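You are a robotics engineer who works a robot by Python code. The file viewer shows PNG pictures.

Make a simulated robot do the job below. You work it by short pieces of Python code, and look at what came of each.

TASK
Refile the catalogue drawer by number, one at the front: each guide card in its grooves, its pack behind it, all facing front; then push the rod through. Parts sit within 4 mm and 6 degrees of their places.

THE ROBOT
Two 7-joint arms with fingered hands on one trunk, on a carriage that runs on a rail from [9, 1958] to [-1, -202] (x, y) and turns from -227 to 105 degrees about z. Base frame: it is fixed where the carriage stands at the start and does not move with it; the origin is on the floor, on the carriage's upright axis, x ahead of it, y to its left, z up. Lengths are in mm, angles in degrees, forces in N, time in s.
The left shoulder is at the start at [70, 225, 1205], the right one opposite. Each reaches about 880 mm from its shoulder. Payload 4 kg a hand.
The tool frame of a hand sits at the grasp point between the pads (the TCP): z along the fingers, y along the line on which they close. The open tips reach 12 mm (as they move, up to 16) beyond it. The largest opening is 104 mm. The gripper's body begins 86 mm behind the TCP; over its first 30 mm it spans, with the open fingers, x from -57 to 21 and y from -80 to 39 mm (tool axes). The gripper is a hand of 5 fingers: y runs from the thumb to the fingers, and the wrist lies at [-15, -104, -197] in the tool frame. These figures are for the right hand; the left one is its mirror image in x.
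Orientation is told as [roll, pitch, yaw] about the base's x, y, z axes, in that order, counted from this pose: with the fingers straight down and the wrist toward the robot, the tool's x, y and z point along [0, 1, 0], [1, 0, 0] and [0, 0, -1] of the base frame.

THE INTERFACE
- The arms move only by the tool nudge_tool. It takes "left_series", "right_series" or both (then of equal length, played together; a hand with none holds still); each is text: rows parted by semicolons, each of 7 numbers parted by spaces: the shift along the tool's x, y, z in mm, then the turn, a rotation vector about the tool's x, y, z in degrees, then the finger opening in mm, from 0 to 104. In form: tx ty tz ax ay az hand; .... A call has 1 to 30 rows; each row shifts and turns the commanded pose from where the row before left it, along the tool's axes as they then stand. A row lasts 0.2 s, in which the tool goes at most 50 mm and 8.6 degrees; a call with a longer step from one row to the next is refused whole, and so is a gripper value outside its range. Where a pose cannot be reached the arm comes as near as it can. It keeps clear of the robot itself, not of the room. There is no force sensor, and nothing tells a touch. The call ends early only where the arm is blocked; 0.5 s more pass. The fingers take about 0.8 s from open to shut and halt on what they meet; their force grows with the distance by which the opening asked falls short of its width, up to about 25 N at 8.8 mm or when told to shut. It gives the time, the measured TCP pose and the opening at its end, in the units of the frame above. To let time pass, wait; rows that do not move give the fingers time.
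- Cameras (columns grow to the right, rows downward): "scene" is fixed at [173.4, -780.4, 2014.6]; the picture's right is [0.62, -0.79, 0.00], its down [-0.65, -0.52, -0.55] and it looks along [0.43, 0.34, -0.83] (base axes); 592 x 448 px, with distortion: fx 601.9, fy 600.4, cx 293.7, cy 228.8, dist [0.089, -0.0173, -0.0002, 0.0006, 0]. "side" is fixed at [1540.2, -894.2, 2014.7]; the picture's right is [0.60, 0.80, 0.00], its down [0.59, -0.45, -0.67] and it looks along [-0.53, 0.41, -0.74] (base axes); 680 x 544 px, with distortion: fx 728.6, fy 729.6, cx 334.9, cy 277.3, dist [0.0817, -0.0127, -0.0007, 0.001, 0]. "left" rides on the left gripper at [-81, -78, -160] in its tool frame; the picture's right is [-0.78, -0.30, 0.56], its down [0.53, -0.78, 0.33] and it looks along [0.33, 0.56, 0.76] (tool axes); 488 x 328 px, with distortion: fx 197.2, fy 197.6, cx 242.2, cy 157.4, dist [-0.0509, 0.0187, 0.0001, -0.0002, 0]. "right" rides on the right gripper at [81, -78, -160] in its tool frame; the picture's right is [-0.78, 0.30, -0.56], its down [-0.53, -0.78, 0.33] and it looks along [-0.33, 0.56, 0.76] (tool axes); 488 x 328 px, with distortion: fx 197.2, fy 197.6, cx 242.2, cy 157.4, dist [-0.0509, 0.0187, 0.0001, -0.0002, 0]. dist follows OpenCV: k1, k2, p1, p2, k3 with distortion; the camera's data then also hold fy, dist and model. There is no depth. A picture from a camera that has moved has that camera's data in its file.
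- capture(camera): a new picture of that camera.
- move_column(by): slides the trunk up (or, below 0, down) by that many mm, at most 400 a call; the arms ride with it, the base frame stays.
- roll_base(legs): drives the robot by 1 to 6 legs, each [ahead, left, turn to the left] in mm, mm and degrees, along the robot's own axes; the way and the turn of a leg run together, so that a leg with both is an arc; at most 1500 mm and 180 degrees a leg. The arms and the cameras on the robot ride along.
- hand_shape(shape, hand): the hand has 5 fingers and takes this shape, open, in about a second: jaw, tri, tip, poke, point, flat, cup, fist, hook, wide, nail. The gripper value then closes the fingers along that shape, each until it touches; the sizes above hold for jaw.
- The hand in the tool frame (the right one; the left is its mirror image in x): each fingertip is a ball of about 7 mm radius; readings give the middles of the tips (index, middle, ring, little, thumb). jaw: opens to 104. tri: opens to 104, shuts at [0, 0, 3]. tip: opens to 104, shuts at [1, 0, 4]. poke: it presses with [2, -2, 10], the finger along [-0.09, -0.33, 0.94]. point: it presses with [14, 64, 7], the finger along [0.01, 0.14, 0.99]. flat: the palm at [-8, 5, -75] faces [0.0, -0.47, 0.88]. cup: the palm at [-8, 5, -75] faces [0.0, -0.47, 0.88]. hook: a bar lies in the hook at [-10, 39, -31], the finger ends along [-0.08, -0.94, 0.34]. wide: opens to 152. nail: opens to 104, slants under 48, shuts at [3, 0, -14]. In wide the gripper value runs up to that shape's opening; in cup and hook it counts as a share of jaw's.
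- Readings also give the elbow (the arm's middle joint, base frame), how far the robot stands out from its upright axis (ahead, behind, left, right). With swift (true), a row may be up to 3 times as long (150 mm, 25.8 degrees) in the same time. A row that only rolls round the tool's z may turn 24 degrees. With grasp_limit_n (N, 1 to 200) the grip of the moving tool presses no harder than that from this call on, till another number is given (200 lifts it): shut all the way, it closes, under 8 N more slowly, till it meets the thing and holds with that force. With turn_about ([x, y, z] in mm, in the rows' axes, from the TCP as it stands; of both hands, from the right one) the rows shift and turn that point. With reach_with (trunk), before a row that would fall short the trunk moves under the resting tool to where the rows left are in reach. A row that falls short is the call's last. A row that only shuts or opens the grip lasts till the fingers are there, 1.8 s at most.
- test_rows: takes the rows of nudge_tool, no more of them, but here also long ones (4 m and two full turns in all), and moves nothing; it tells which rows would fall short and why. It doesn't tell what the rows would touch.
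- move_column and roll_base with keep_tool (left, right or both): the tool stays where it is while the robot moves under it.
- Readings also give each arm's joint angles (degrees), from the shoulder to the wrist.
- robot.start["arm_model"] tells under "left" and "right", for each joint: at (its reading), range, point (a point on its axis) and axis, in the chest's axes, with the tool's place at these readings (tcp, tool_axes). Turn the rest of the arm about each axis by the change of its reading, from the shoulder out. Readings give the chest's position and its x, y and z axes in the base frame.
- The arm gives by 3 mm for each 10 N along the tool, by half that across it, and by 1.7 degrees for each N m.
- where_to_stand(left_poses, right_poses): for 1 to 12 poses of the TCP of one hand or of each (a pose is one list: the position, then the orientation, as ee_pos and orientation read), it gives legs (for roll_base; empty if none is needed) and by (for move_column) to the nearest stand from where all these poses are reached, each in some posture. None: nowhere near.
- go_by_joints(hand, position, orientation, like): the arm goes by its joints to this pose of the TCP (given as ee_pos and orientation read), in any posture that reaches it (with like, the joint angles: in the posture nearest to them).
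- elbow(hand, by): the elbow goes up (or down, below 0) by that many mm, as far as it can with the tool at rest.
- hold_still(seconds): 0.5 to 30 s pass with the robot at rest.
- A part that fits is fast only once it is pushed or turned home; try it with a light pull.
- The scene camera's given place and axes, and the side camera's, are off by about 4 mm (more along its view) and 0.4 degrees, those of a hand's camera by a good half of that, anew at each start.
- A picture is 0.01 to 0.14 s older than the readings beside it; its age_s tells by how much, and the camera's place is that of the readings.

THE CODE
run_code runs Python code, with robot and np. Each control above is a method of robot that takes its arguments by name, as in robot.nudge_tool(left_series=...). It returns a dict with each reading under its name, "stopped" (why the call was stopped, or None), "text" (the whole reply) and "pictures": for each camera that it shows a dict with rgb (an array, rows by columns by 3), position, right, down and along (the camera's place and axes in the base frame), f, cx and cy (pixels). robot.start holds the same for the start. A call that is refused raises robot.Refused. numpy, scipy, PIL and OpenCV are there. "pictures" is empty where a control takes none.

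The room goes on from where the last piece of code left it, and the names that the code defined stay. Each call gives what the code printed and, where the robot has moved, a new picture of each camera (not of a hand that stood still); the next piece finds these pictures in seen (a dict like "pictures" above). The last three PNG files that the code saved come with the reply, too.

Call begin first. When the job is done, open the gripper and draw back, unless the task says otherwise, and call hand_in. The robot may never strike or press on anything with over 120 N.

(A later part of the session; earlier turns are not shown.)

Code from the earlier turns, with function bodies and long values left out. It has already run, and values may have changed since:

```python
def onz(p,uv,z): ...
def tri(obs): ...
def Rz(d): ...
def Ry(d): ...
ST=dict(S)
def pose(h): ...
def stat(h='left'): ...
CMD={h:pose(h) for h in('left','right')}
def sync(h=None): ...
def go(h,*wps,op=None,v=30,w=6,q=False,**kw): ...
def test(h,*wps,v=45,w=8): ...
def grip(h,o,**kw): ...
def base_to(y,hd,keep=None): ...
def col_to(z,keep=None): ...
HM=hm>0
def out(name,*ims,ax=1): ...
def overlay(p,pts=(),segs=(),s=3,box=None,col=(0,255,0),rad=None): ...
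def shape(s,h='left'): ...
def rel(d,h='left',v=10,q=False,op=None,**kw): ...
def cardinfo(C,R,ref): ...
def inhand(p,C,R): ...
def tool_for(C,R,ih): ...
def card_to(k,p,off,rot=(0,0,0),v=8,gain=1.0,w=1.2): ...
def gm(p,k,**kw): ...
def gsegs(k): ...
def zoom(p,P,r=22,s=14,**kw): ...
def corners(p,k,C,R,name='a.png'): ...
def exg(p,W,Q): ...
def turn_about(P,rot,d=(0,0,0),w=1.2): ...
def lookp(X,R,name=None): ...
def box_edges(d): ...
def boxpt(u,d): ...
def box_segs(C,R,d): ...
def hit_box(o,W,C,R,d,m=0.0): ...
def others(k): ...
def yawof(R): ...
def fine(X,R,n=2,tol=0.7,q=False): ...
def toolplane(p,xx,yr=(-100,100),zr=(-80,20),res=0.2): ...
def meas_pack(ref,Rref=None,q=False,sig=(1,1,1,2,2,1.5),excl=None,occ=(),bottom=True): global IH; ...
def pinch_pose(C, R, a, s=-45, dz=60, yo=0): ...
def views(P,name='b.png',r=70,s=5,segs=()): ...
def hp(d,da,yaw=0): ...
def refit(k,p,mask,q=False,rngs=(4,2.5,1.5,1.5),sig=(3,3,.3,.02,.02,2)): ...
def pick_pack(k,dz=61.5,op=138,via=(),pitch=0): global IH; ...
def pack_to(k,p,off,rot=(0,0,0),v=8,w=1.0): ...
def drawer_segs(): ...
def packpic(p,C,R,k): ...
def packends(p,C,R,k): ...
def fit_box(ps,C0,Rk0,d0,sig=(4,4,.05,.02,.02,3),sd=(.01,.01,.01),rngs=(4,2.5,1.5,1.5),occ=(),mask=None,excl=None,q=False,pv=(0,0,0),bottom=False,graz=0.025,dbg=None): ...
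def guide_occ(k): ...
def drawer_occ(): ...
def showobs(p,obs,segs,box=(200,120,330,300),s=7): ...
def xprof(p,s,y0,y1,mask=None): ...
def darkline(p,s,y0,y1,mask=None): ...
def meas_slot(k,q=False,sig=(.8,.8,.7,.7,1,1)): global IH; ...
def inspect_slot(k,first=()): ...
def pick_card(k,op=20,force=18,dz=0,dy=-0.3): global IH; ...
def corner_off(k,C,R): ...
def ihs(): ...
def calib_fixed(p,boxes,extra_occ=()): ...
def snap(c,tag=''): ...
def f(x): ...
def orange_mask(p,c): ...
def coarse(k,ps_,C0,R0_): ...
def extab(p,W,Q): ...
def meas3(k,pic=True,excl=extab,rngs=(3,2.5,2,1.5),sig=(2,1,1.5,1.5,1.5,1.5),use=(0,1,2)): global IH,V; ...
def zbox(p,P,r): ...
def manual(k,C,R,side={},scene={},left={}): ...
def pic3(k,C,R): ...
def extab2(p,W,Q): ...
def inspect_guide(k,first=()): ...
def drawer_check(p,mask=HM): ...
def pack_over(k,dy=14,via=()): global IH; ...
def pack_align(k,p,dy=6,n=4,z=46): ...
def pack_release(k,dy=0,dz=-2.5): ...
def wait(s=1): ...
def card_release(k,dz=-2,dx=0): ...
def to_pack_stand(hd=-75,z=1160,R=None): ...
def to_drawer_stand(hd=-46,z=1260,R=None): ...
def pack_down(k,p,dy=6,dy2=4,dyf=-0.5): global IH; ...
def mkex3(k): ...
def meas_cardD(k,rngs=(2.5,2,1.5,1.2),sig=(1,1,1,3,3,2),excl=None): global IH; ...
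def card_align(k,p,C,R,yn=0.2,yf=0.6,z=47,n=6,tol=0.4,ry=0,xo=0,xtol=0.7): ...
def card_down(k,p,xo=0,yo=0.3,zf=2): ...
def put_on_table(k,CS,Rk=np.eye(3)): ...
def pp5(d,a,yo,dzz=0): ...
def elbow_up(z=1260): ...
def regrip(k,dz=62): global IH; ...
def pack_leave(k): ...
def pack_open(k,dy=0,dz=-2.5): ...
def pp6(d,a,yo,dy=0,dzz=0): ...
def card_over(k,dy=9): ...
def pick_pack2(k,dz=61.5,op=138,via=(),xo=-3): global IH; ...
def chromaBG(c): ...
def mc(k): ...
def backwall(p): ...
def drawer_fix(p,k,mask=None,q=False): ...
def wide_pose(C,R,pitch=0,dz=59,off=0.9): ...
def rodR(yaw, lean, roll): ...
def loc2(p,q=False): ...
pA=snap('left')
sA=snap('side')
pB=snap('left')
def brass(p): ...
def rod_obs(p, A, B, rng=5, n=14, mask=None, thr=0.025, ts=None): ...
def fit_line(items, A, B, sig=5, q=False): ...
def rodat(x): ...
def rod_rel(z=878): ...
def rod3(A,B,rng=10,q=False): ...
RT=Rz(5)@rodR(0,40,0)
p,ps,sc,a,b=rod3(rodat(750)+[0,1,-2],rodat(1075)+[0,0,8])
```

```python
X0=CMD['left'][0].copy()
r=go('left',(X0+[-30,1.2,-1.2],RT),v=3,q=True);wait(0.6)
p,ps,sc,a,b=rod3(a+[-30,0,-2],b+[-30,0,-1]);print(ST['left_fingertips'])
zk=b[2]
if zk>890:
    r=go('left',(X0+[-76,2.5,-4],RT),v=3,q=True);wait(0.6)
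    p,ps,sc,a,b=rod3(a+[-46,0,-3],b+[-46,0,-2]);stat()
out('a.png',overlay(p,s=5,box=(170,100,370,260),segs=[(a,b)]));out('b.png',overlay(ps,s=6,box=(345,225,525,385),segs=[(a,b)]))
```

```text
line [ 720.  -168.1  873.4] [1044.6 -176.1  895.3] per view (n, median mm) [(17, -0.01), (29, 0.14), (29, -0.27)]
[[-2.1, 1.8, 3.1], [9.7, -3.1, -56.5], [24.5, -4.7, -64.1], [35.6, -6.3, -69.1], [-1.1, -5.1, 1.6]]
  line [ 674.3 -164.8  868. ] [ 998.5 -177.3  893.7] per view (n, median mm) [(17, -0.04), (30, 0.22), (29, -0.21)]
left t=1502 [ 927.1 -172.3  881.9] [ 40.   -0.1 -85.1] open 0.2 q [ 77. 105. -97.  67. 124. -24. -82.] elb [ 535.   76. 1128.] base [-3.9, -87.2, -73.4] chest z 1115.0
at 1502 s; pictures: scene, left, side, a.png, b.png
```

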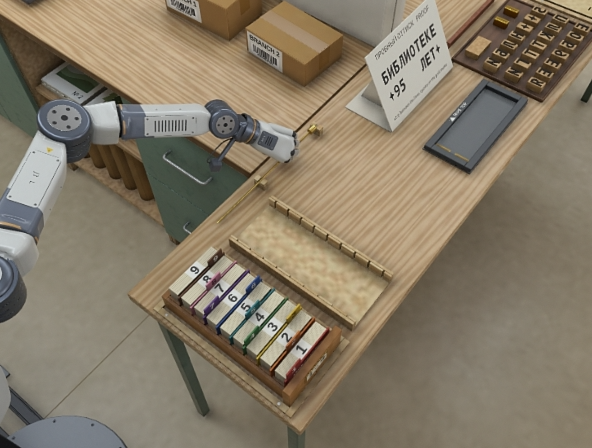

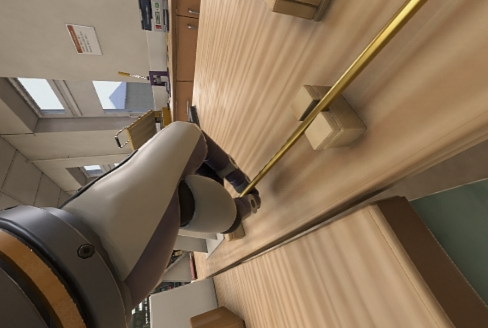

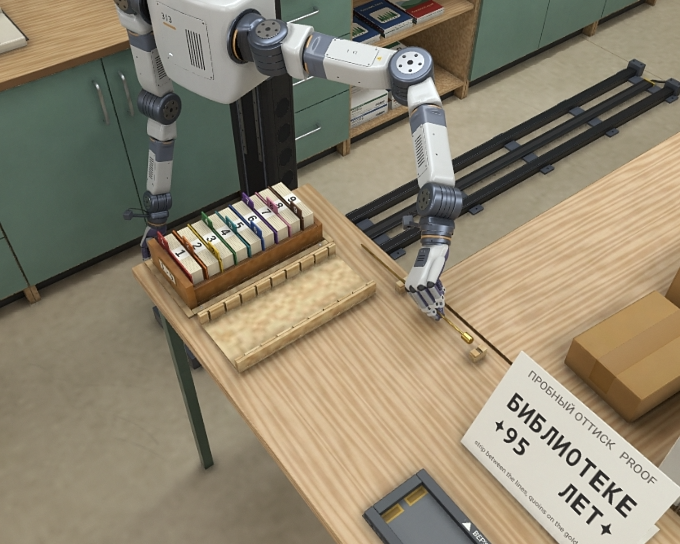

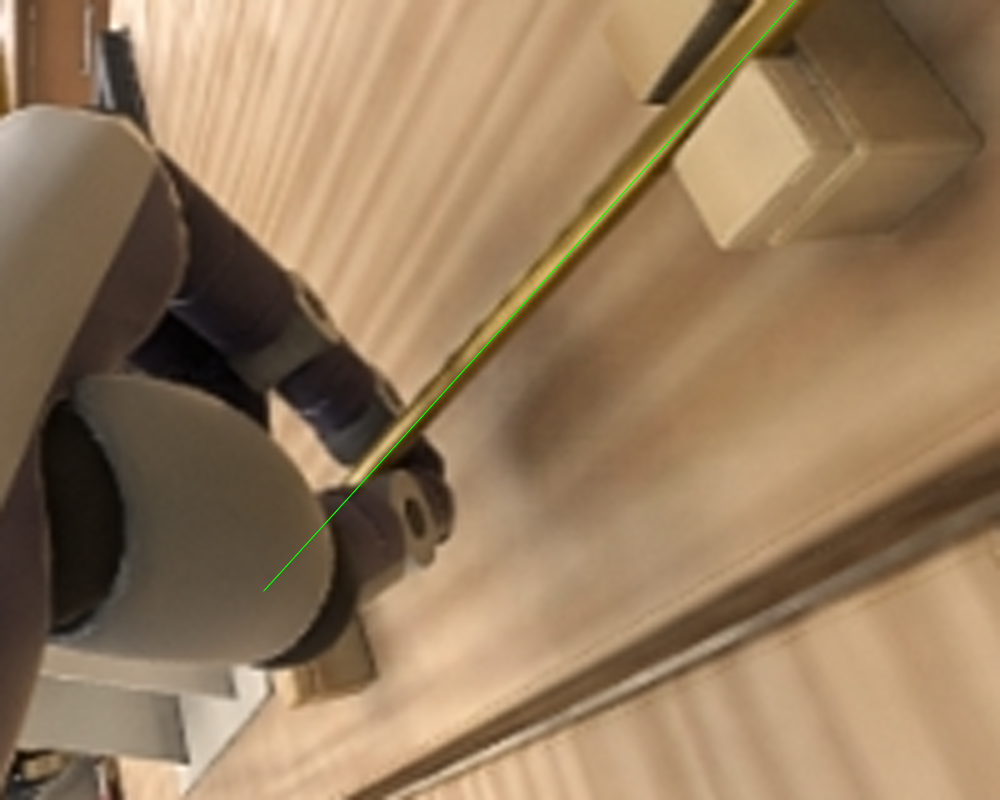

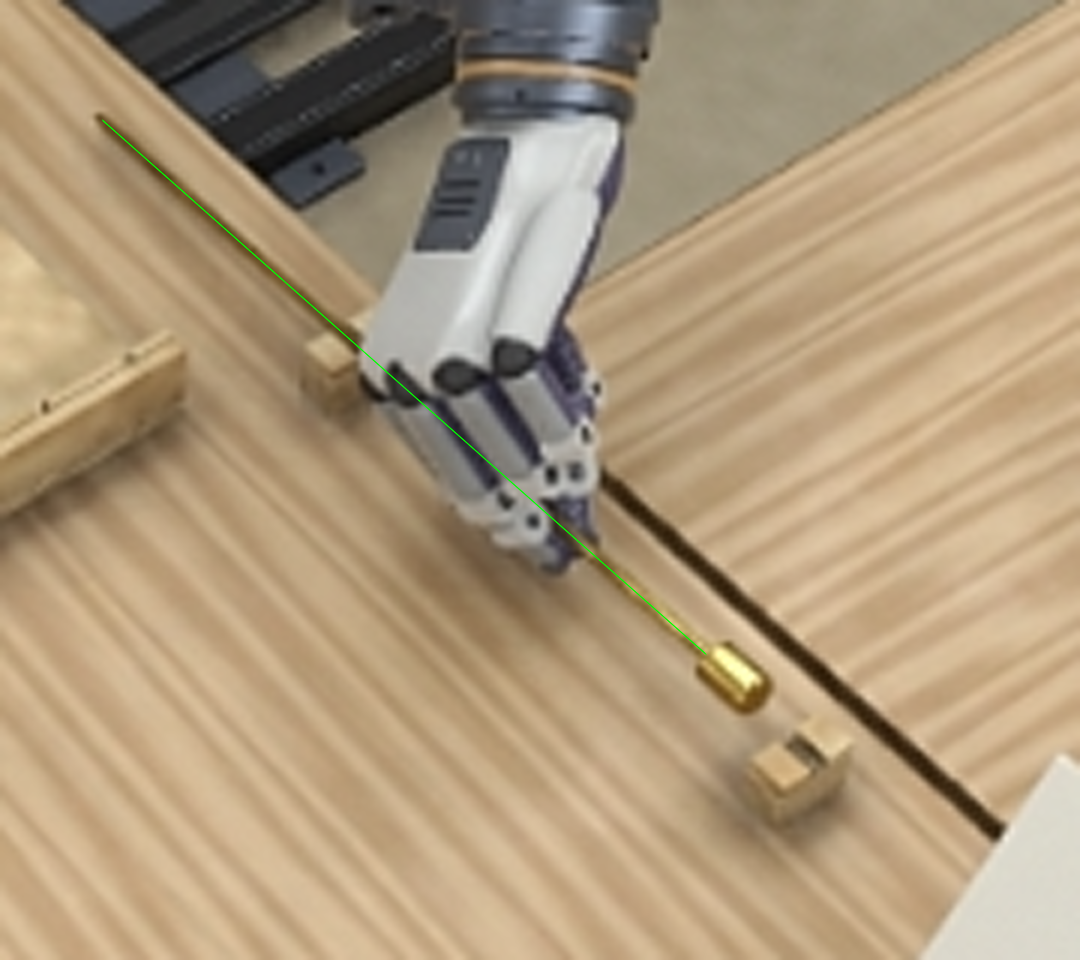

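```python
X1=CMD['left'][0].copy()
r=go('left',(X1+[-10,2,-6],RT),(X1+[-42,3,-9],RT),v=3,q=True);wait(0.6)
p,ps,sc,a,b=rod3(np.array([632,-170,875.]),np.array([957,-171,880.]));stat();print(p['X'])
out('a.png',overlay(p,s=5,box=(170,100,370,260),segs=[(a,b)]));out('b.png',overlay(ps,s=6,box=(325,215,505,375),segs=[(a,b)]))
```

```text
line [ 631.9 -166.6  882.5] [ 957.  -173.   877.1] per view (n, median mm) [(17, -0.01), (32, 0.2), (28, -0.12)]
left t=1506 [ 886.  -170.9  871.8] [ 40.1  -0.1 -85.1] open 0.2 q [ 69. 111. -95.  80. 117. -16. -72.] elb [ 517.   97. 1150.] base [-3.9, -87.2, -73.4] chest z 1115.0
[ 884.4 -171.7  870.6]
at 1506 s; pictures: scene, left, side, a.png, b.png
```

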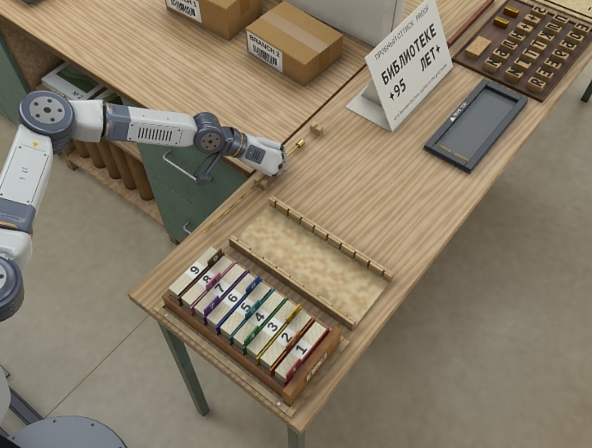

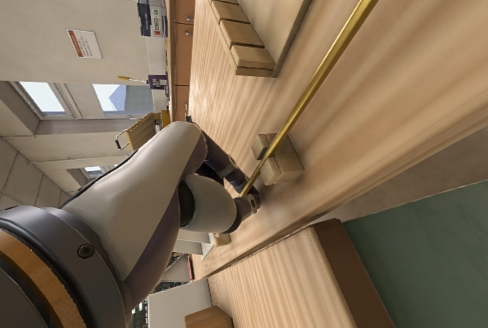

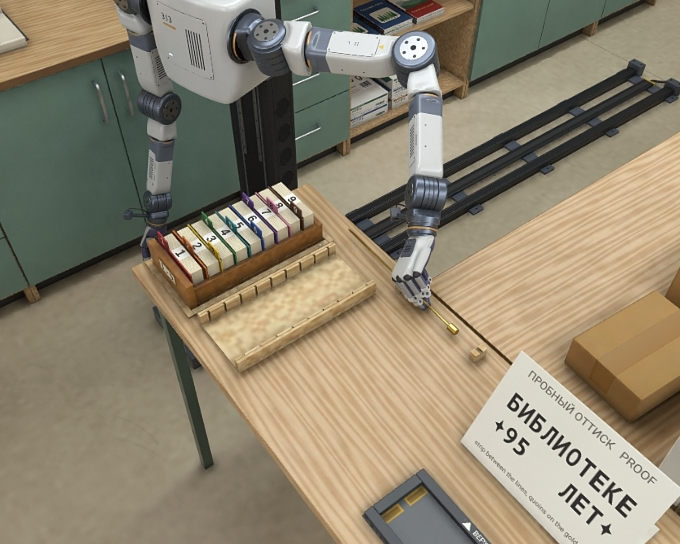

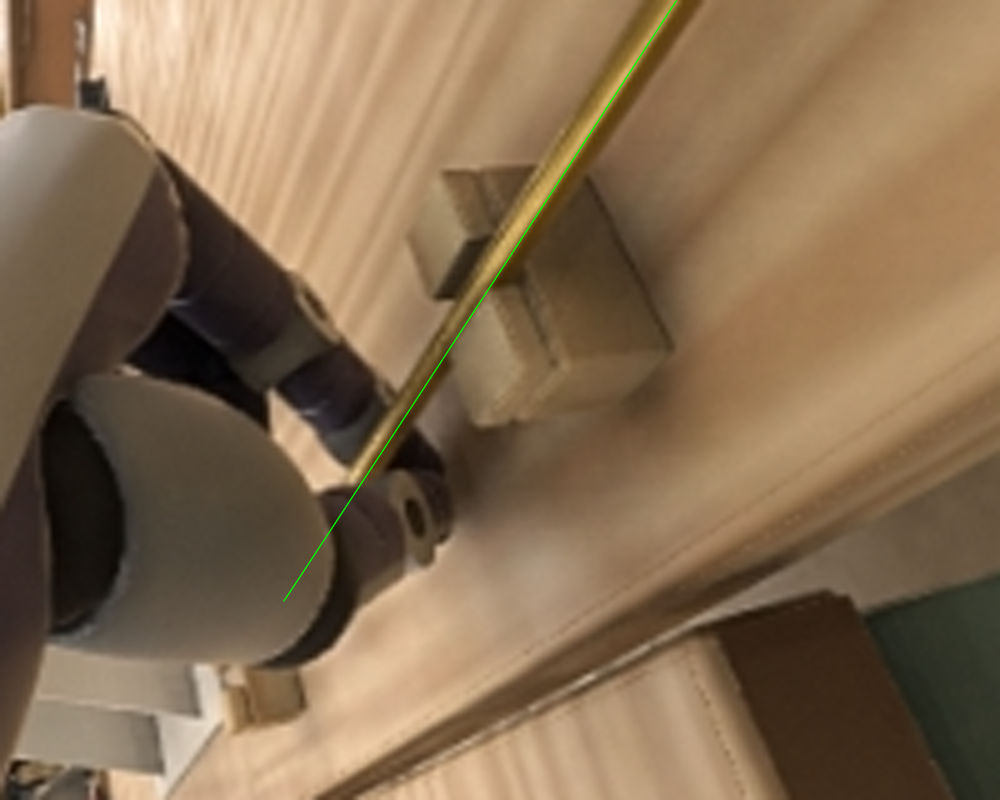

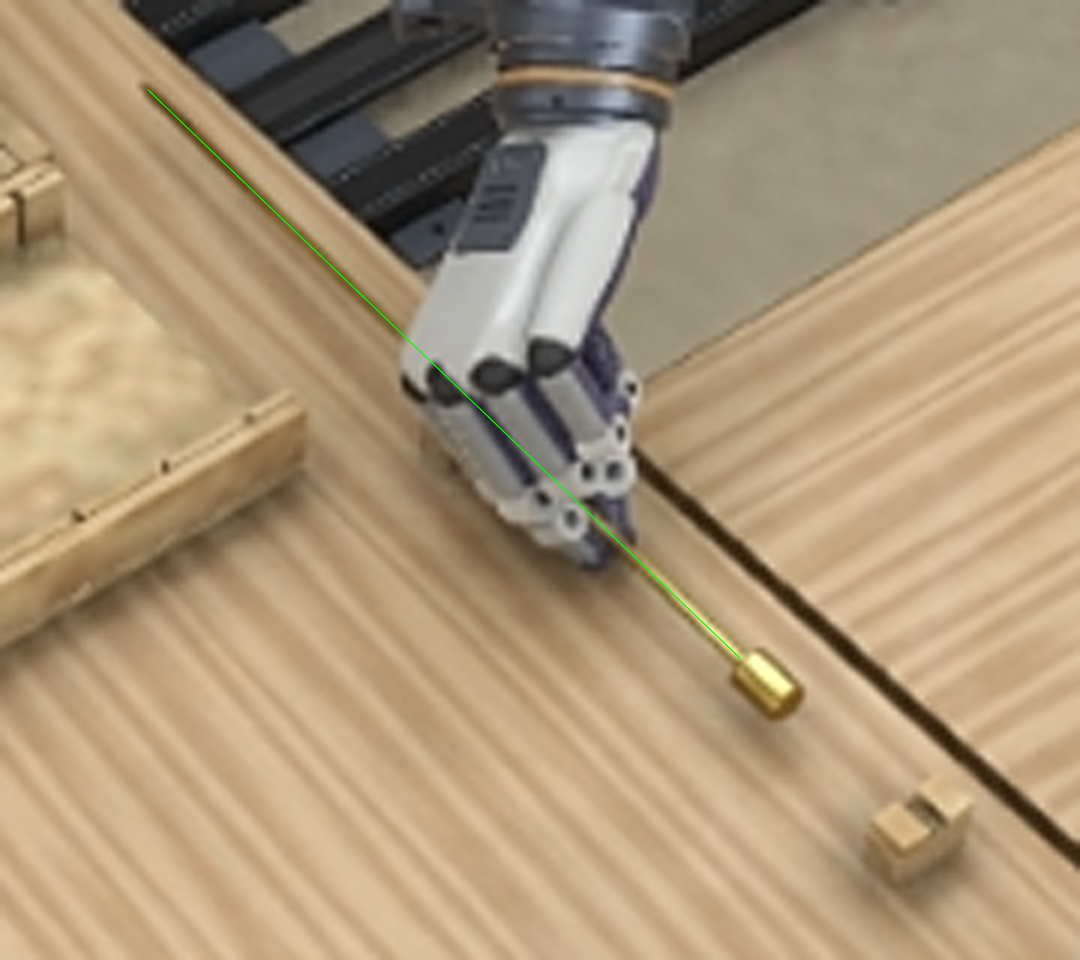

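```python
rel([0,0,0.8],v=1,q=True)
for o in (3.5,7,11,20): grip('left',o,grasp_limit_n=200);wait(0.5)
rel([0,0,30],v=6,q=True);wait(0.6)
p,ps,sc,a,b=rod3(np.array([632,-168,892.]),np.array([957,-172,869.]));stat()
out('b.png',overlay(ps,s=6,box=(325,215,505,375),segs=[(a,b)]))
```

```text
opening 4.6
opening 8.1
opening 10.9
opening 21.2
  line [ 632.3 -166.6  895.8] [ 956.9 -173.3  867.9] per view (n, median mm) [(24, -0.0), (27, 0.21), (31, -0.48)]
left t=1513 [ 886.5 -170.2  902.1] [ 40.1  -0.1 -85.1] open 21.1 q [ 66. 113. -88.  81. 114. -20. -69.] elb [ 514.  103. 1161.] base [-3.9, -87.2, -73.4] chest z 1115.0
at 1513 s; pictures: scene, left, side, b.png
```

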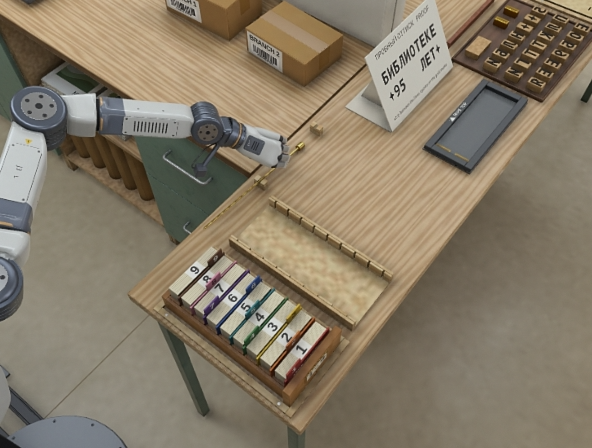

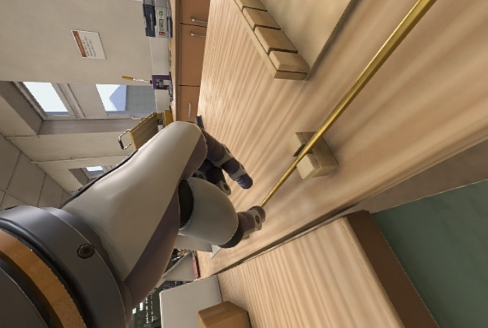

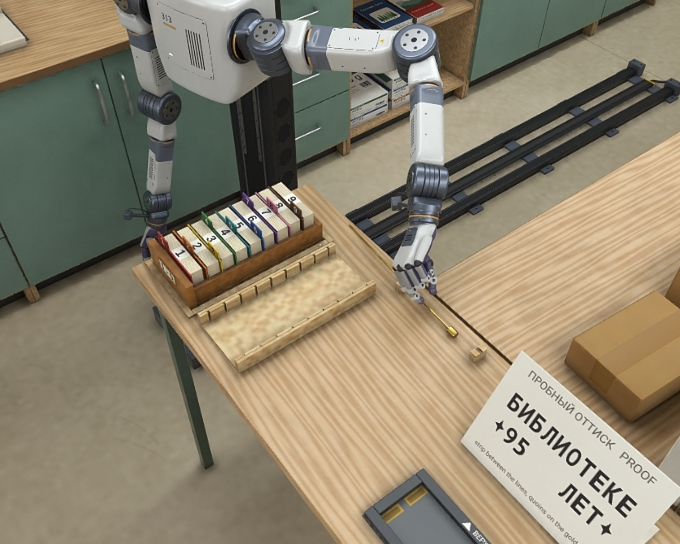

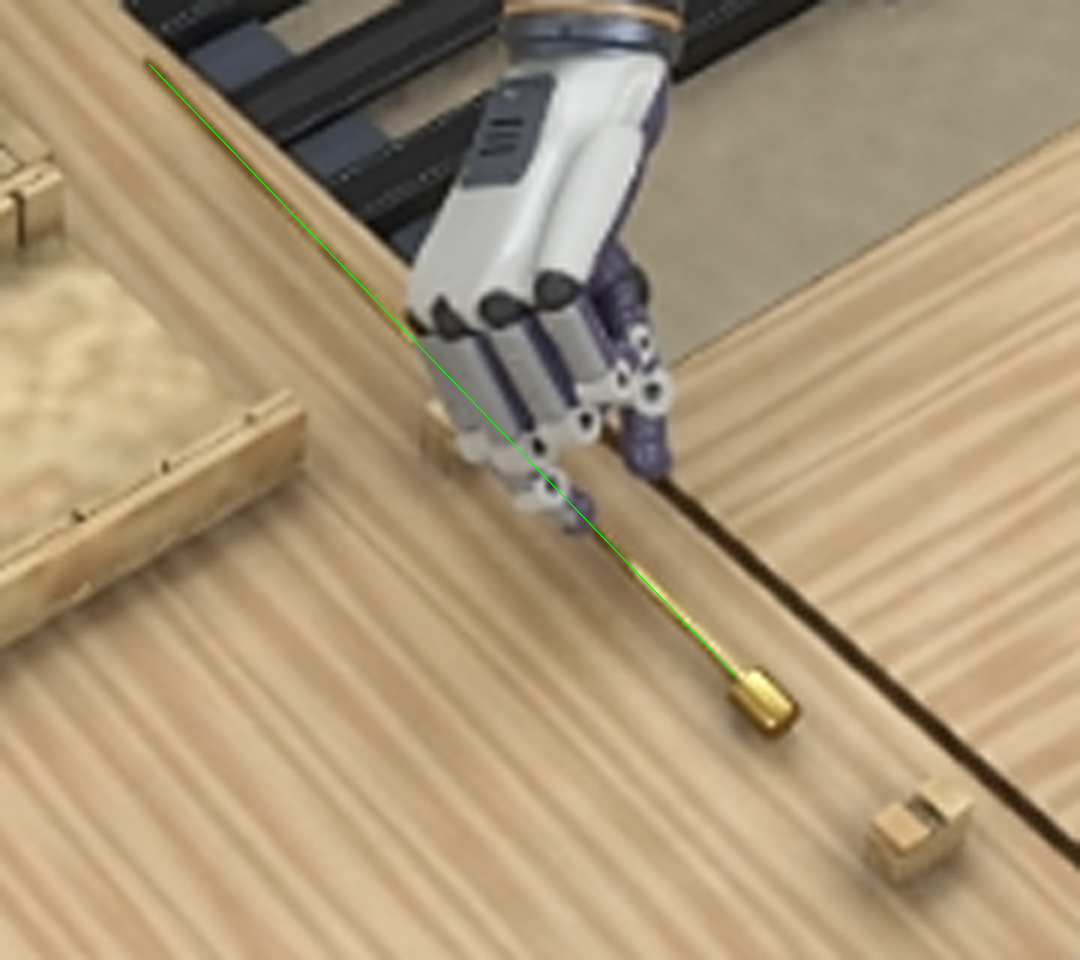

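```python
RA,RB=a.copy(),b.copy()
def rodat(x): return RA+(RB-RA)*(x-RA[0])/(RB[0]-RA[0])
yw=np.degrees(np.arctan2(RB[1]-RA[1],RB[0]-RA[0]));inc=np.degrees(np.arctan2(RA[2]-RB[2],RB[0]-RA[0]));print(yw,inc)
RF=Rz(yw)@Ry(inc)@rodR(0,-1,-3.5)
r=go('left',([860,-171,950],rodR(0,20,0)),([845,-171,945],RF),v=12,w=5)
shape('tri')
for o in (3,2.5,2,1.5,1.1):
    grip('left',9);grip('left',o);wait(1.5);f=np.array(ST['left_fingertips']);print(o,ST['left_opening'],f[[0,1,4]].tolist())
grip('left',14)
test('left',(rodat(851)+[0,0,3.6],RF))
```

```text
-1.1820112096431106 4.917338218730517
left t=1516 [ 847.5 -176.6  944.5] [ -5.8  -3.4 -91. ] open 21.1 q [ 72.  90. -65.  29. 124. -90. -76.] elb [ 566.  -11. 1116.] base [-3.9, -87.2, -73.4] chest z 1115.0
   err [ 2.5 -5.6 -0.5] [ 0.1 -0.1 -0.1]
tri 96.0 [[-8.3, 56.4, 4.3], [11.0, 53.8, 4.0], [25.5, -6.5, -56.0], [37.2, -9.3, -62.0], [-0.4, -58.7, 2.2]]
opening 9.3
opening 6.2
3 1.9 [[-7.9, 7.4, 3.4], [8.6, 7.9, 4.3], [0.5, -8.9, 2.7]]
opening 8.2
opening 4.0
2.5 3.6 [[-7.4, 7.9, 4.4], [8.6, 7.5, 3.6], [-0.4, -9.6, 3.4]]
opening 10.5
opening 0.2
2 0.2 [[-7.6, 4.2, 4.0], [9.3, 0.2, 2.9], [0.2, -1.8, 1.8]]
opening 9.4
opening 0.2
1.5 0.2 [[-10.0, 1.6, 4.1], [10.1, -0.4, 2.1], [-0.3, 2.5, 0.5]]
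opening 8.3
opening 0.1
1.1 0.1 [[-7.1, 6.5, 3.8], [10.5, 2.0, 1.6], [0.0, 1.5, 0.7]]
opening 14.7
every row is in reach
left fingertips at the last pose, as now bent (base frame): [[844.0, -190.0, 877.0], [862.0, -190.0, 875.0], [884.0, -166.0, 932.0], [897.0, -165.0, 938.0], [853.0, -161.0, 876.0]]
at 1536 s; pictures: scene, left, side
```

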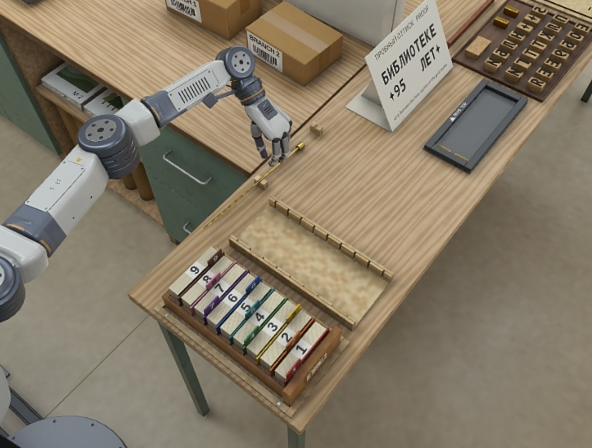

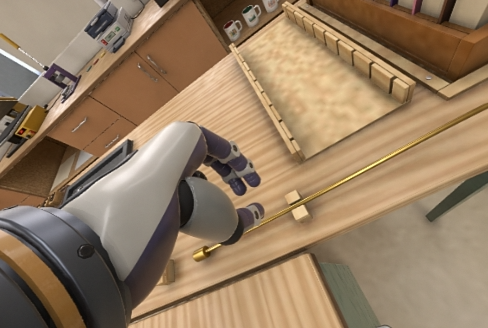

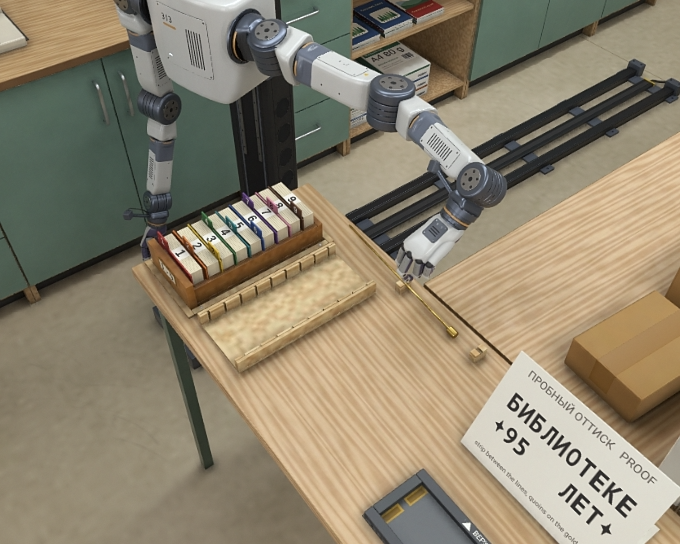

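```python
sync('left');XG=rodat(851)+[0,0,3.6]
r=go('left',(XG+[0,0,18],RF),v=8,q=True);wait(0.7)
def rod_tool(q=False):
    p=snap('left');Xr=p['X'].copy();loc2(p,q=True)
    ob=rod_obs(p,rodat(690),rodat(805),n=14,mask=HM,rng=7)
    # lateral place of the rod for its known height
    P=[]
    for o in ob:
        z=rodat(750)[2]
        for _ in range(3): Q=onz(p,o[1],z);z=rodat(Q[0])[2]
        P.append(Q)
    P=np.array(P);k_=np.polyfit(P[:,0],P[:,1],1);y=np.polyval(k_,851)
    print('TCP loc',p['X'],'reading',Xr,'rod y',round(y,1),'model',rodat(851).round(1),'yaw',round(np.degrees(k_[0]),2),'n',len(ob));return p,y,Xr
p,y,Xr=rod_tool()
CMD['left']=(np.r_[p['X'][:2],(p['X'][2]+Xr[2])/2],p['R']);go('left',([851,y-0.7,XG[2]],RF),v=5,q=True);wait(0.8)
p,y,Xr=rod_tool();stat();print(ST['left_fingertips'])
out('a.png',overlay(p,s=7,box=(190,130,330,260),segs=[(rodat(700),rodat(950))]))
```

```text
TCP loc [ 849.9 -172.3  897.6] reading [ 849.9 -172.4  897.9] rod y -172.3 model [ 851.  -171.1  877. ] yaw -1.41 n 14
TCP loc [ 850.1 -169.3  881.2] reading [ 850.8 -170.3  882.2] rod y -169.5 model [ 851.  -171.1  877. ] yaw -1.41 n 14
left t=1540 [ 850.8 -170.3  882.2] [ -6.   -4.  -90.9] open 15.3 q [ 60.  86. -72.  22. 142. -85. -85.] elb [ 571.  -27. 1098.] base [-3.9, -87.2, -73.4] chest z 1115.0
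[[-9.3, 14.0, 3.7], [9.7, 14.0, 3.3], [24.4, -6.8, -55.9], [36.7, -8.2, -61.8], [0.0, -14.8, 2.7]]
at 1540 s; pictures: scene, left, side, a.png
```

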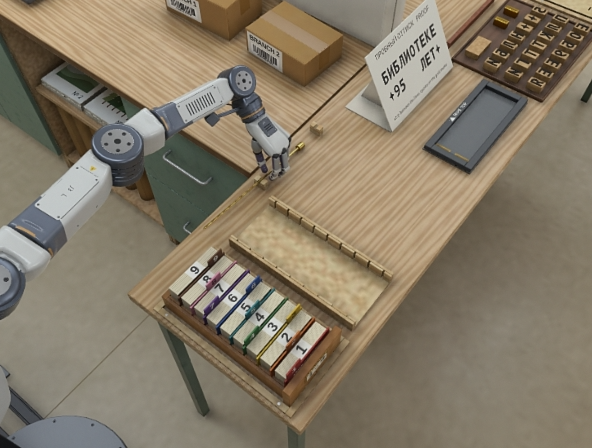

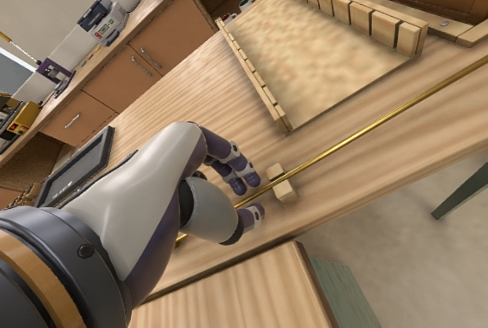

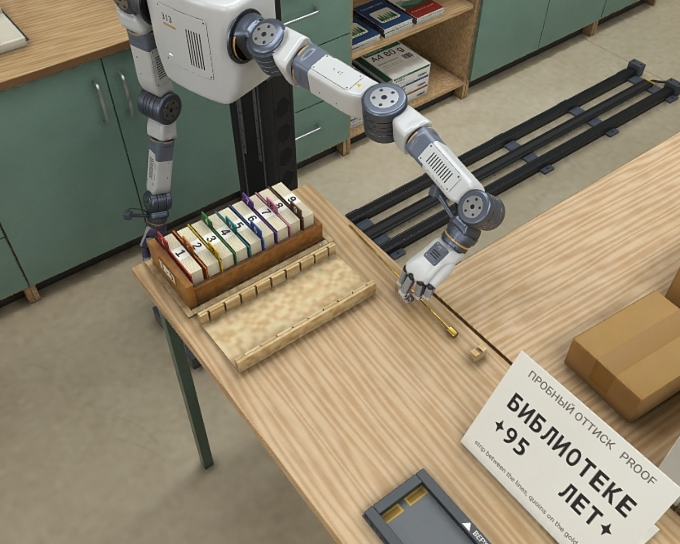

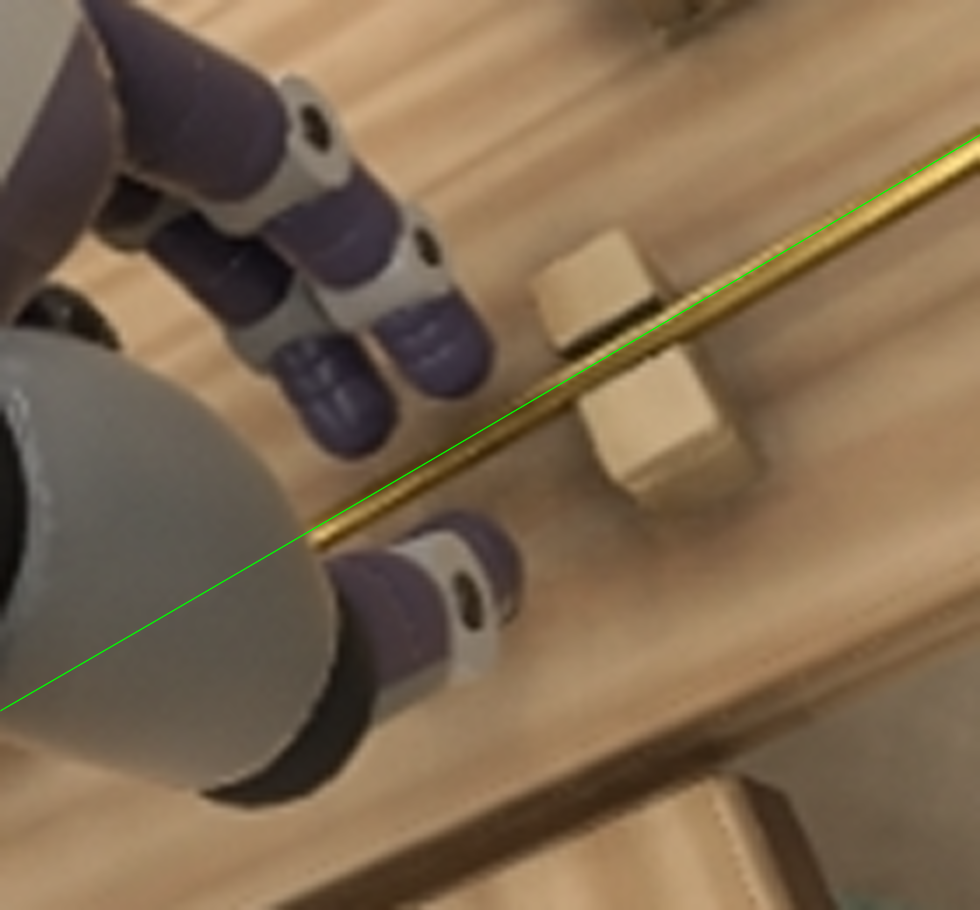

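```python
rel([0.5,-0.5,-0.8],v=1,q=True);wait(0.6);p,y,Xr=rod_tool();pre=p
grip('left',7);wait(0.3);grip('left',2.3);wait(1.2);print(np.array(ST['left_fingertips'])[[0,1,4]].tolist(),ST['left_opening'])
p0,ps,sc,a,b=rod3(RA,RB)
rel([0,0,4],v=1,q=True);wait(1.2);print(np.array(ST['left_fingertips'])[[0,1,4]].tolist(),ST['left_opening'])
p,ps,sc,a,b=rod3(a+[0,0,4],b+[0,0,4]);stat()
out('a.png',*[overlay(q_,s=5,box=(210,140,310,250)) for q_ in(pre,p0,p)]);out('b.png',overlay(ps,s=6,box=(325,215,505,375),segs=[(a,b)]))
```

```text
TCP loc [ 852.3 -172.3  880.3] reading [ 852.  -172.1  880.1] rod y -171.5 model [ 851.  -171.1  877. ] yaw -1.42 n 14
opening 9.5
opening 6.2
[[-9.4, 7.4, 2.2], [9.2, 9.3, 3.4], [-0.5, -7.1, 1.3]] 7.1
  line [ 632.4 -159.8  895.6] [ 956.7 -180.3  867.7] per view (n, median mm) [(22, -0.04), (35, 0.25), (30, -0.31)]
[[-8.0, 7.5, 3.2], [8.5, 8.3, 3.2], [-1.0, -7.7, 1.7]] 6.6
  line [ 632.5 -164.4  903.8] [ 956.6 -177.   867.7] per view (n, median mm) [(22, 0.07), (33, 0.22), (30, -0.26)]
left t=1548 [ 853.3 -171.8  882.9] [ -5.9  -4.  -90.9] open 6.6 q [ 60.  86. -72.  22. 141. -86. -85.] elb [ 570.  -26. 1096.] base [-3.9, -87.2, -73.4] chest z 1115.0
at 1548 s; pictures: scene, left, side, a.png, b.png
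```

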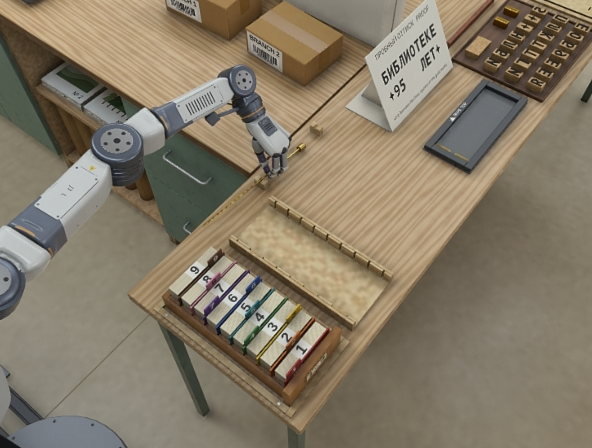

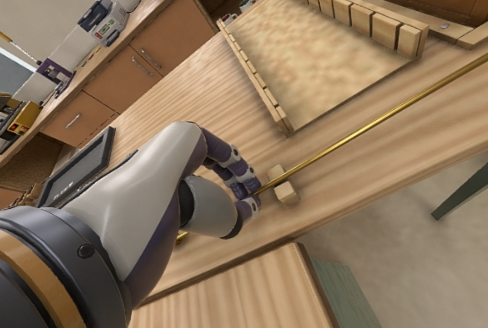

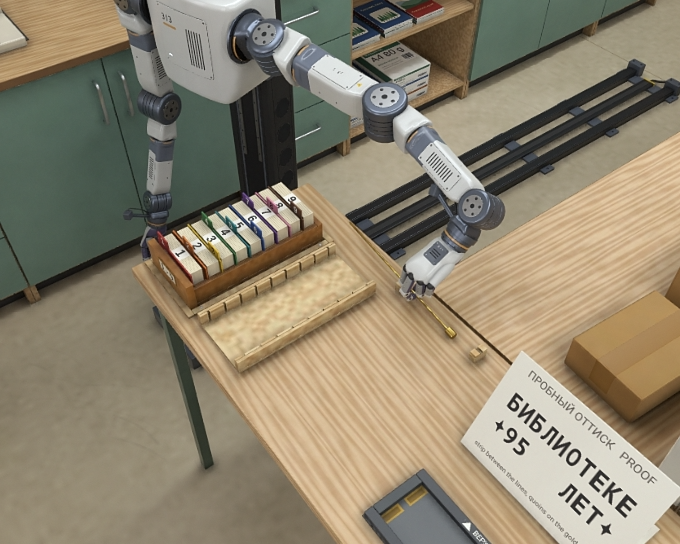

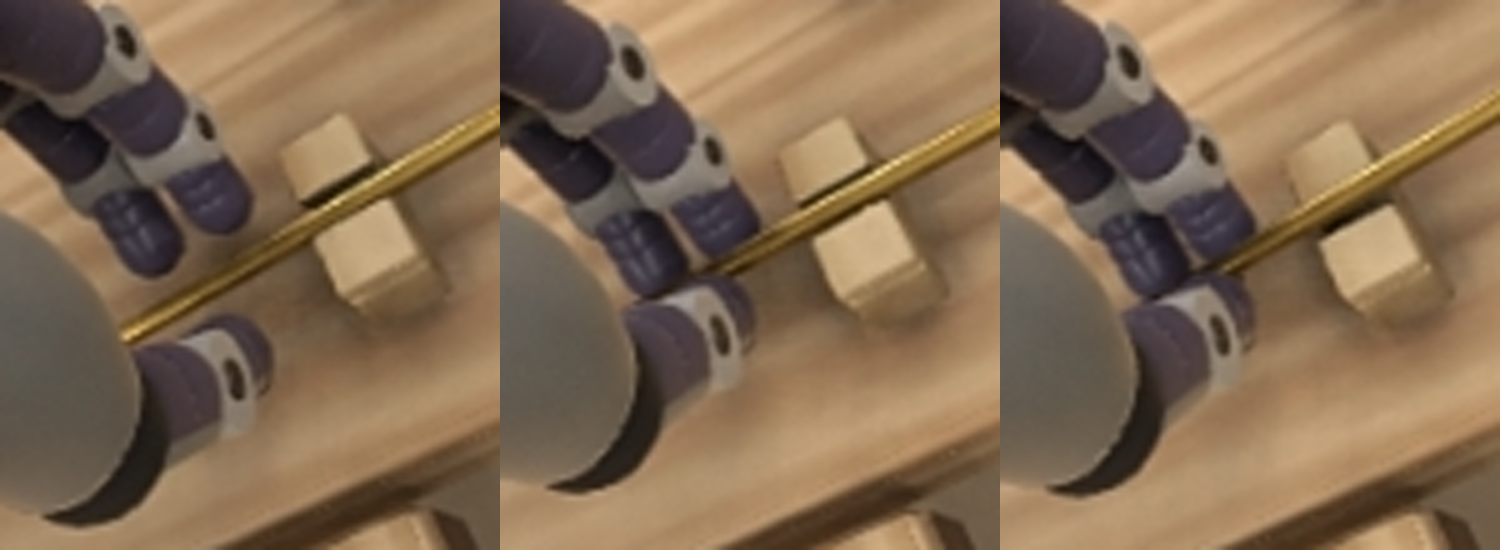

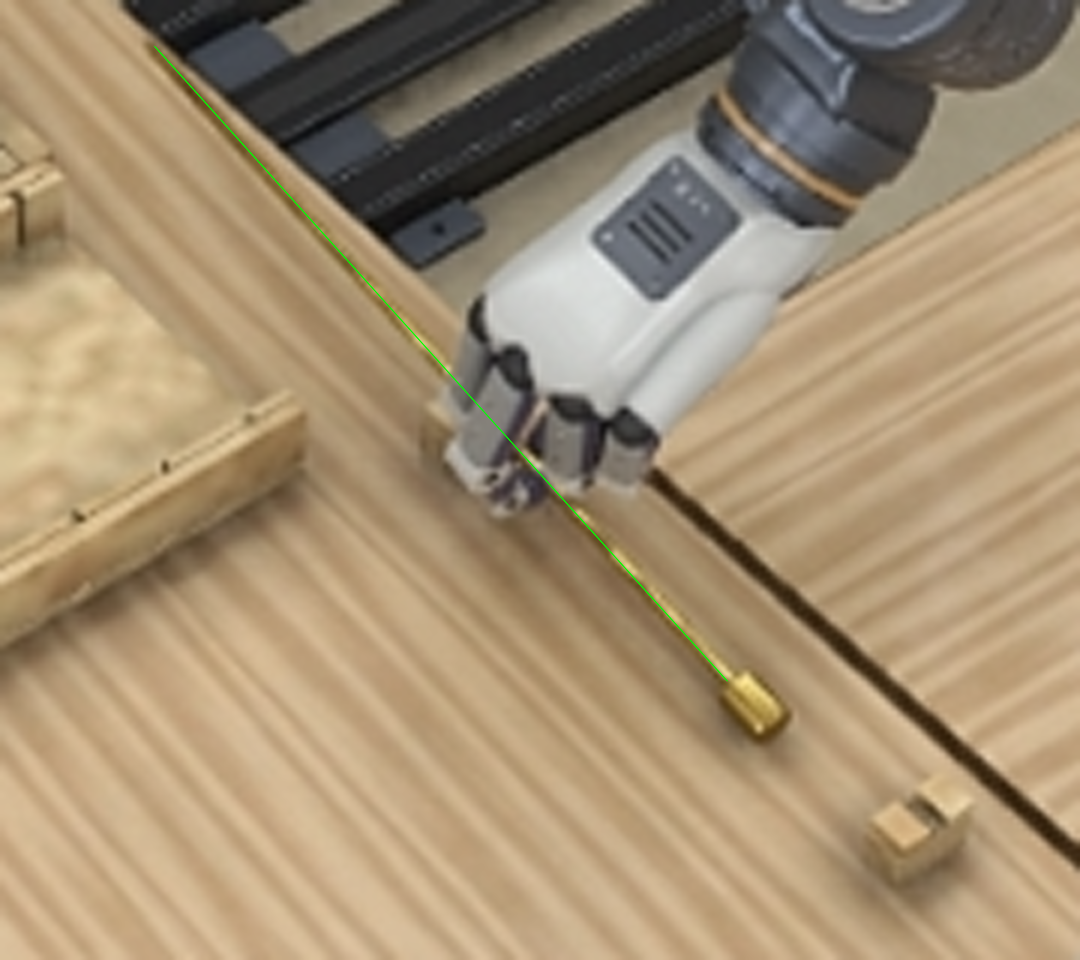

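```python
def rod_ih(p,a,b):
    d=p['R'].T@(a-b);d/=np.linalg.norm(d);A_=p['R'].T@(a-p['X']);P=A_-d*(A_[0]/d[0])
    print('   in hand: passes',P.round(1),'pitch(tip up) %.1f yaw %.1f'%(np.degrees(np.arctan2(-d[2],-d[0])),np.degrees(np.arctan2(d[1],-d[0]))),'tips',np.array(ST['left_fingertips'])[[0,1,4]].tolist());return P,d
rod_ih(p,a,b)
for i in range(3):
    rel([0,0,3],v=1,q=True);wait(1.0);p,ps,sc,a,b=rod3(a+[0,0,6],b+[0,0,1]);P,d=rod_ih(p,a,b)
    if b[2]>871: break
out('a.png',overlay(p,s=7,box=(210,140,310,250)));out('b.png',overlay(ps,s=6,box=(325,205,505,365),segs=[(a,b)]))
```

```text
in hand: passes [0.  1.1 3.9] pitch(tip up) 0.6 yaw -0.9 tips [[-8.0, 7.5, 3.2], [8.5, 8.3, 3.2], [-1.0, -7.7, 1.7]]
  line [ 632.7 -170.2  913.2] [ 956.8 -176.5  870.1] per view (n, median mm) [(22, 0.02), (34, 0.24), (28, -0.28)]
   in hand: passes [0.  0.9 3. ] pitch(tip up) 1.7 yaw 0.2 tips [[-8.0, 7.5, 3.2], [8.5, 8.3, 3.2], [-1.0, -7.7, 1.7]]
  line [ 632.1 -174.4  916. ] [ 956.9 -173.8  871.4] per view (n, median mm) [(24, -0.01), (35, 0.15), (29, -0.24)]
   in hand: passes [0.  0.9 3.9] pitch(tip up) 1.9 yaw 1.5 tips [[-9.0, 9.2, 4.1], [8.5, 8.3, 3.2], [-1.3, -7.3, 2.7]]
at 1552 s; pictures: scene, left, side, a.png, b.png
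```

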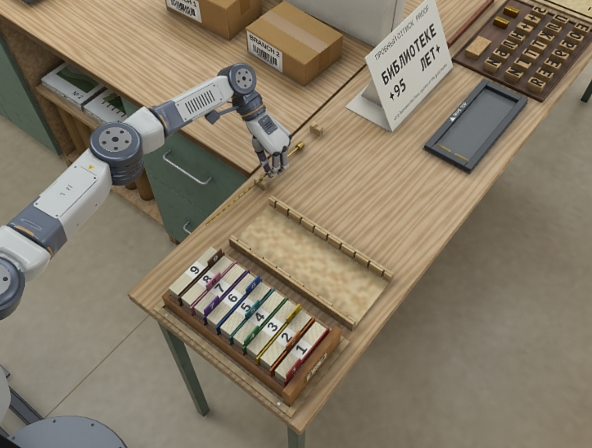

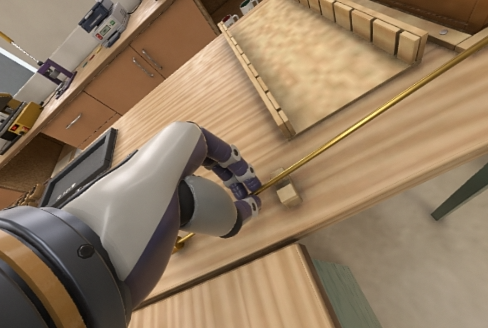

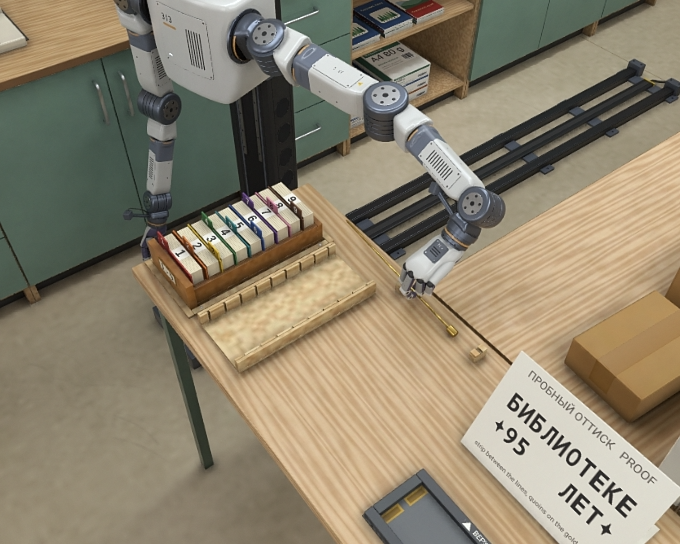

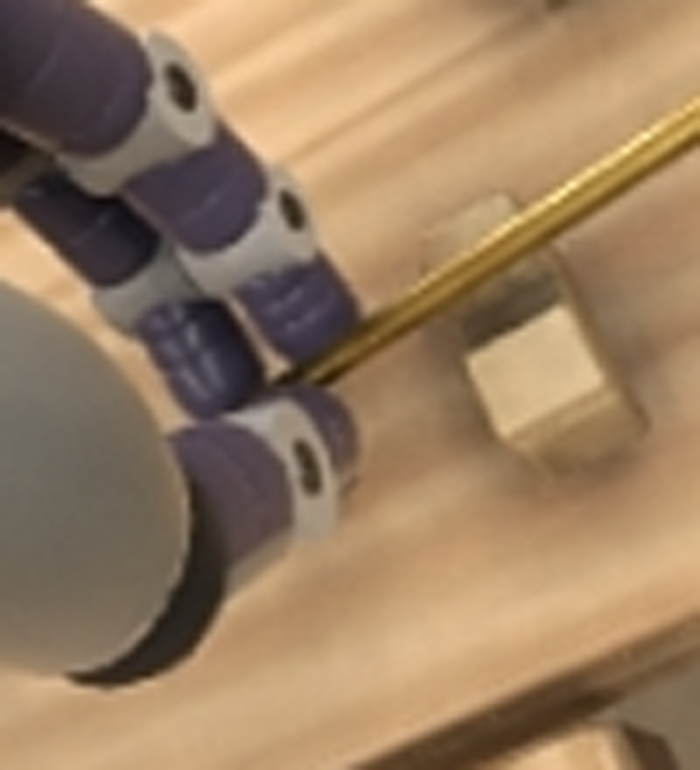

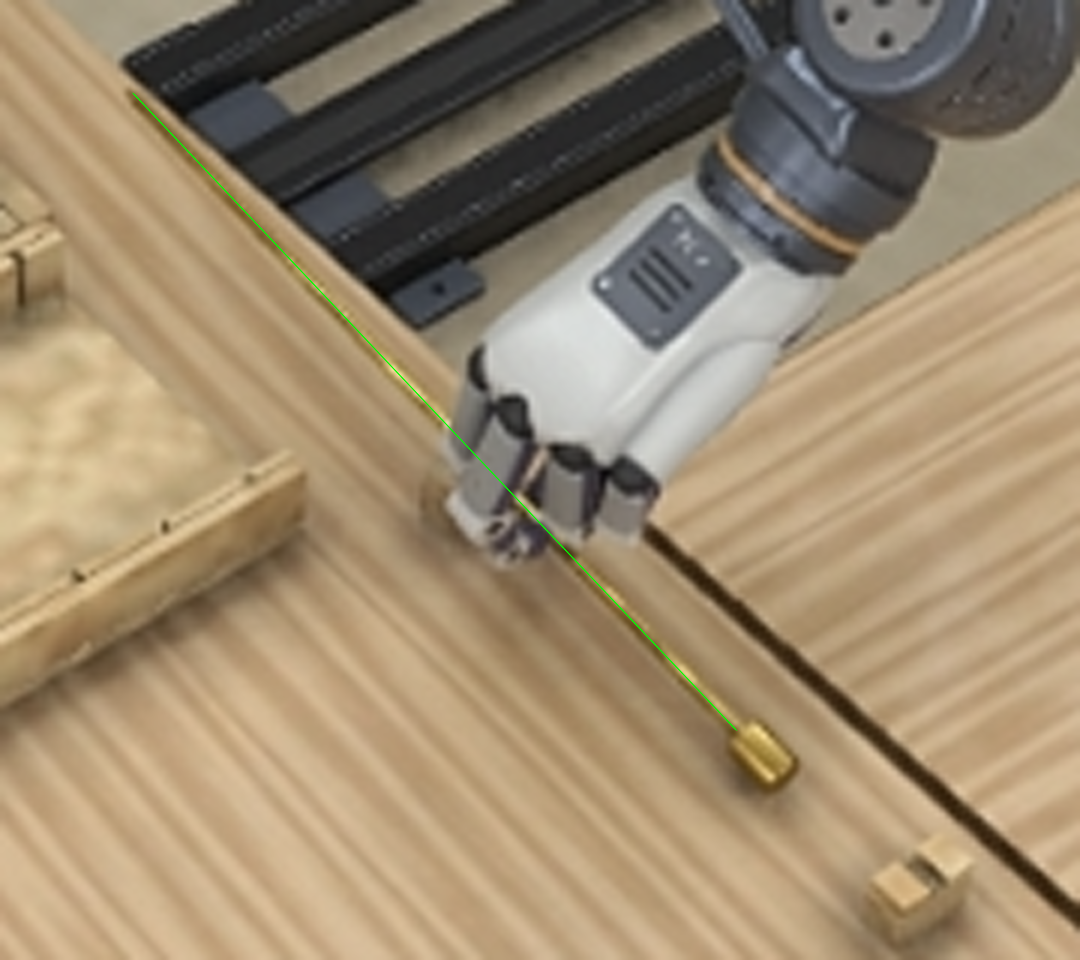

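```python
def rod_pred(P,d,p=None):
    X,R=(p['X'],p['R']) if p else pose('left');return X+R@(P+d*222),X+R@(P-d*103)
def rod_px(p):
    a_,b_=rod_pred(P,d,p);ob=rod_obs(p,a_,b_,ts=np.linspace(0.05,0.6,16),rng=10,mask=HM)
    U=np.array([o[1] for o in ob]);k_=np.polyfit(U[:,0],U[:,1],2);return np.polyval(k_,[290,380,460]).round(1)
rel([0,0,6],v=1.5,q=True)
for i in range(4):
    wait(3);p=snap('left');loc2(p,q=True);print(rod_px(p),np.array(ST['left_fingertips'])[[0,1,4]].tolist())
rel([0,-12,0],v=12,q=True);rel([0,12,0],v=12,q=True);wait(1);p=snap('left');loc2(p,q=True);print(rod_px(p))
p,ps,sc,a,b=rod3(*rod_pred(P,d));P,d=rod_ih(p,a,b)
```

```text
[170.2 109.7  55.6] [[-8.9, 7.2, 4.5], [9.8, 7.4, 3.8], [-0.2, -7.2, 1.9]]
[171.5 113.   60.8] [[-8.9, 7.2, 4.5], [9.8, 7.4, 3.8], [-1.1, -8.8, 2.2]]
[171.5 112.9  60.8] [[-8.9, 7.2, 4.5], [9.8, 7.4, 3.8], [-1.1, -8.8, 2.2]]
[183.1 121.7  44.3] [[-9.3, 8.4, 4.1], [8.2, 8.3, 4.1], [-0.4, -9.0, 3.7]]
code244:5: RankWarning: Polyfit may be poorly conditioned
  U=np.array([o[1] for o in ob]);k_=np.polyfit(U[:,0],U[:,1],2);return np.polyval(k_,[290,380,460]).round(1)
[183.7 119.6  47. ]
  line [ 629.9 -173.6  915.4] [ 949.6 -170.4  855.2] per view (n, median mm) [(7, 0.07), (31, 0.12), (30, -0.12)]
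   in hand: passes [ 0.  -3.1 23.1] pitch(tip up) 4.6 yaw 2.1 tips [[-9.3, 8.4, 4.1], [8.2, 8.3, 4.1], [-0.4, -9.0, 3.7]]
at 1567 s; pictures: scene, left, side
```

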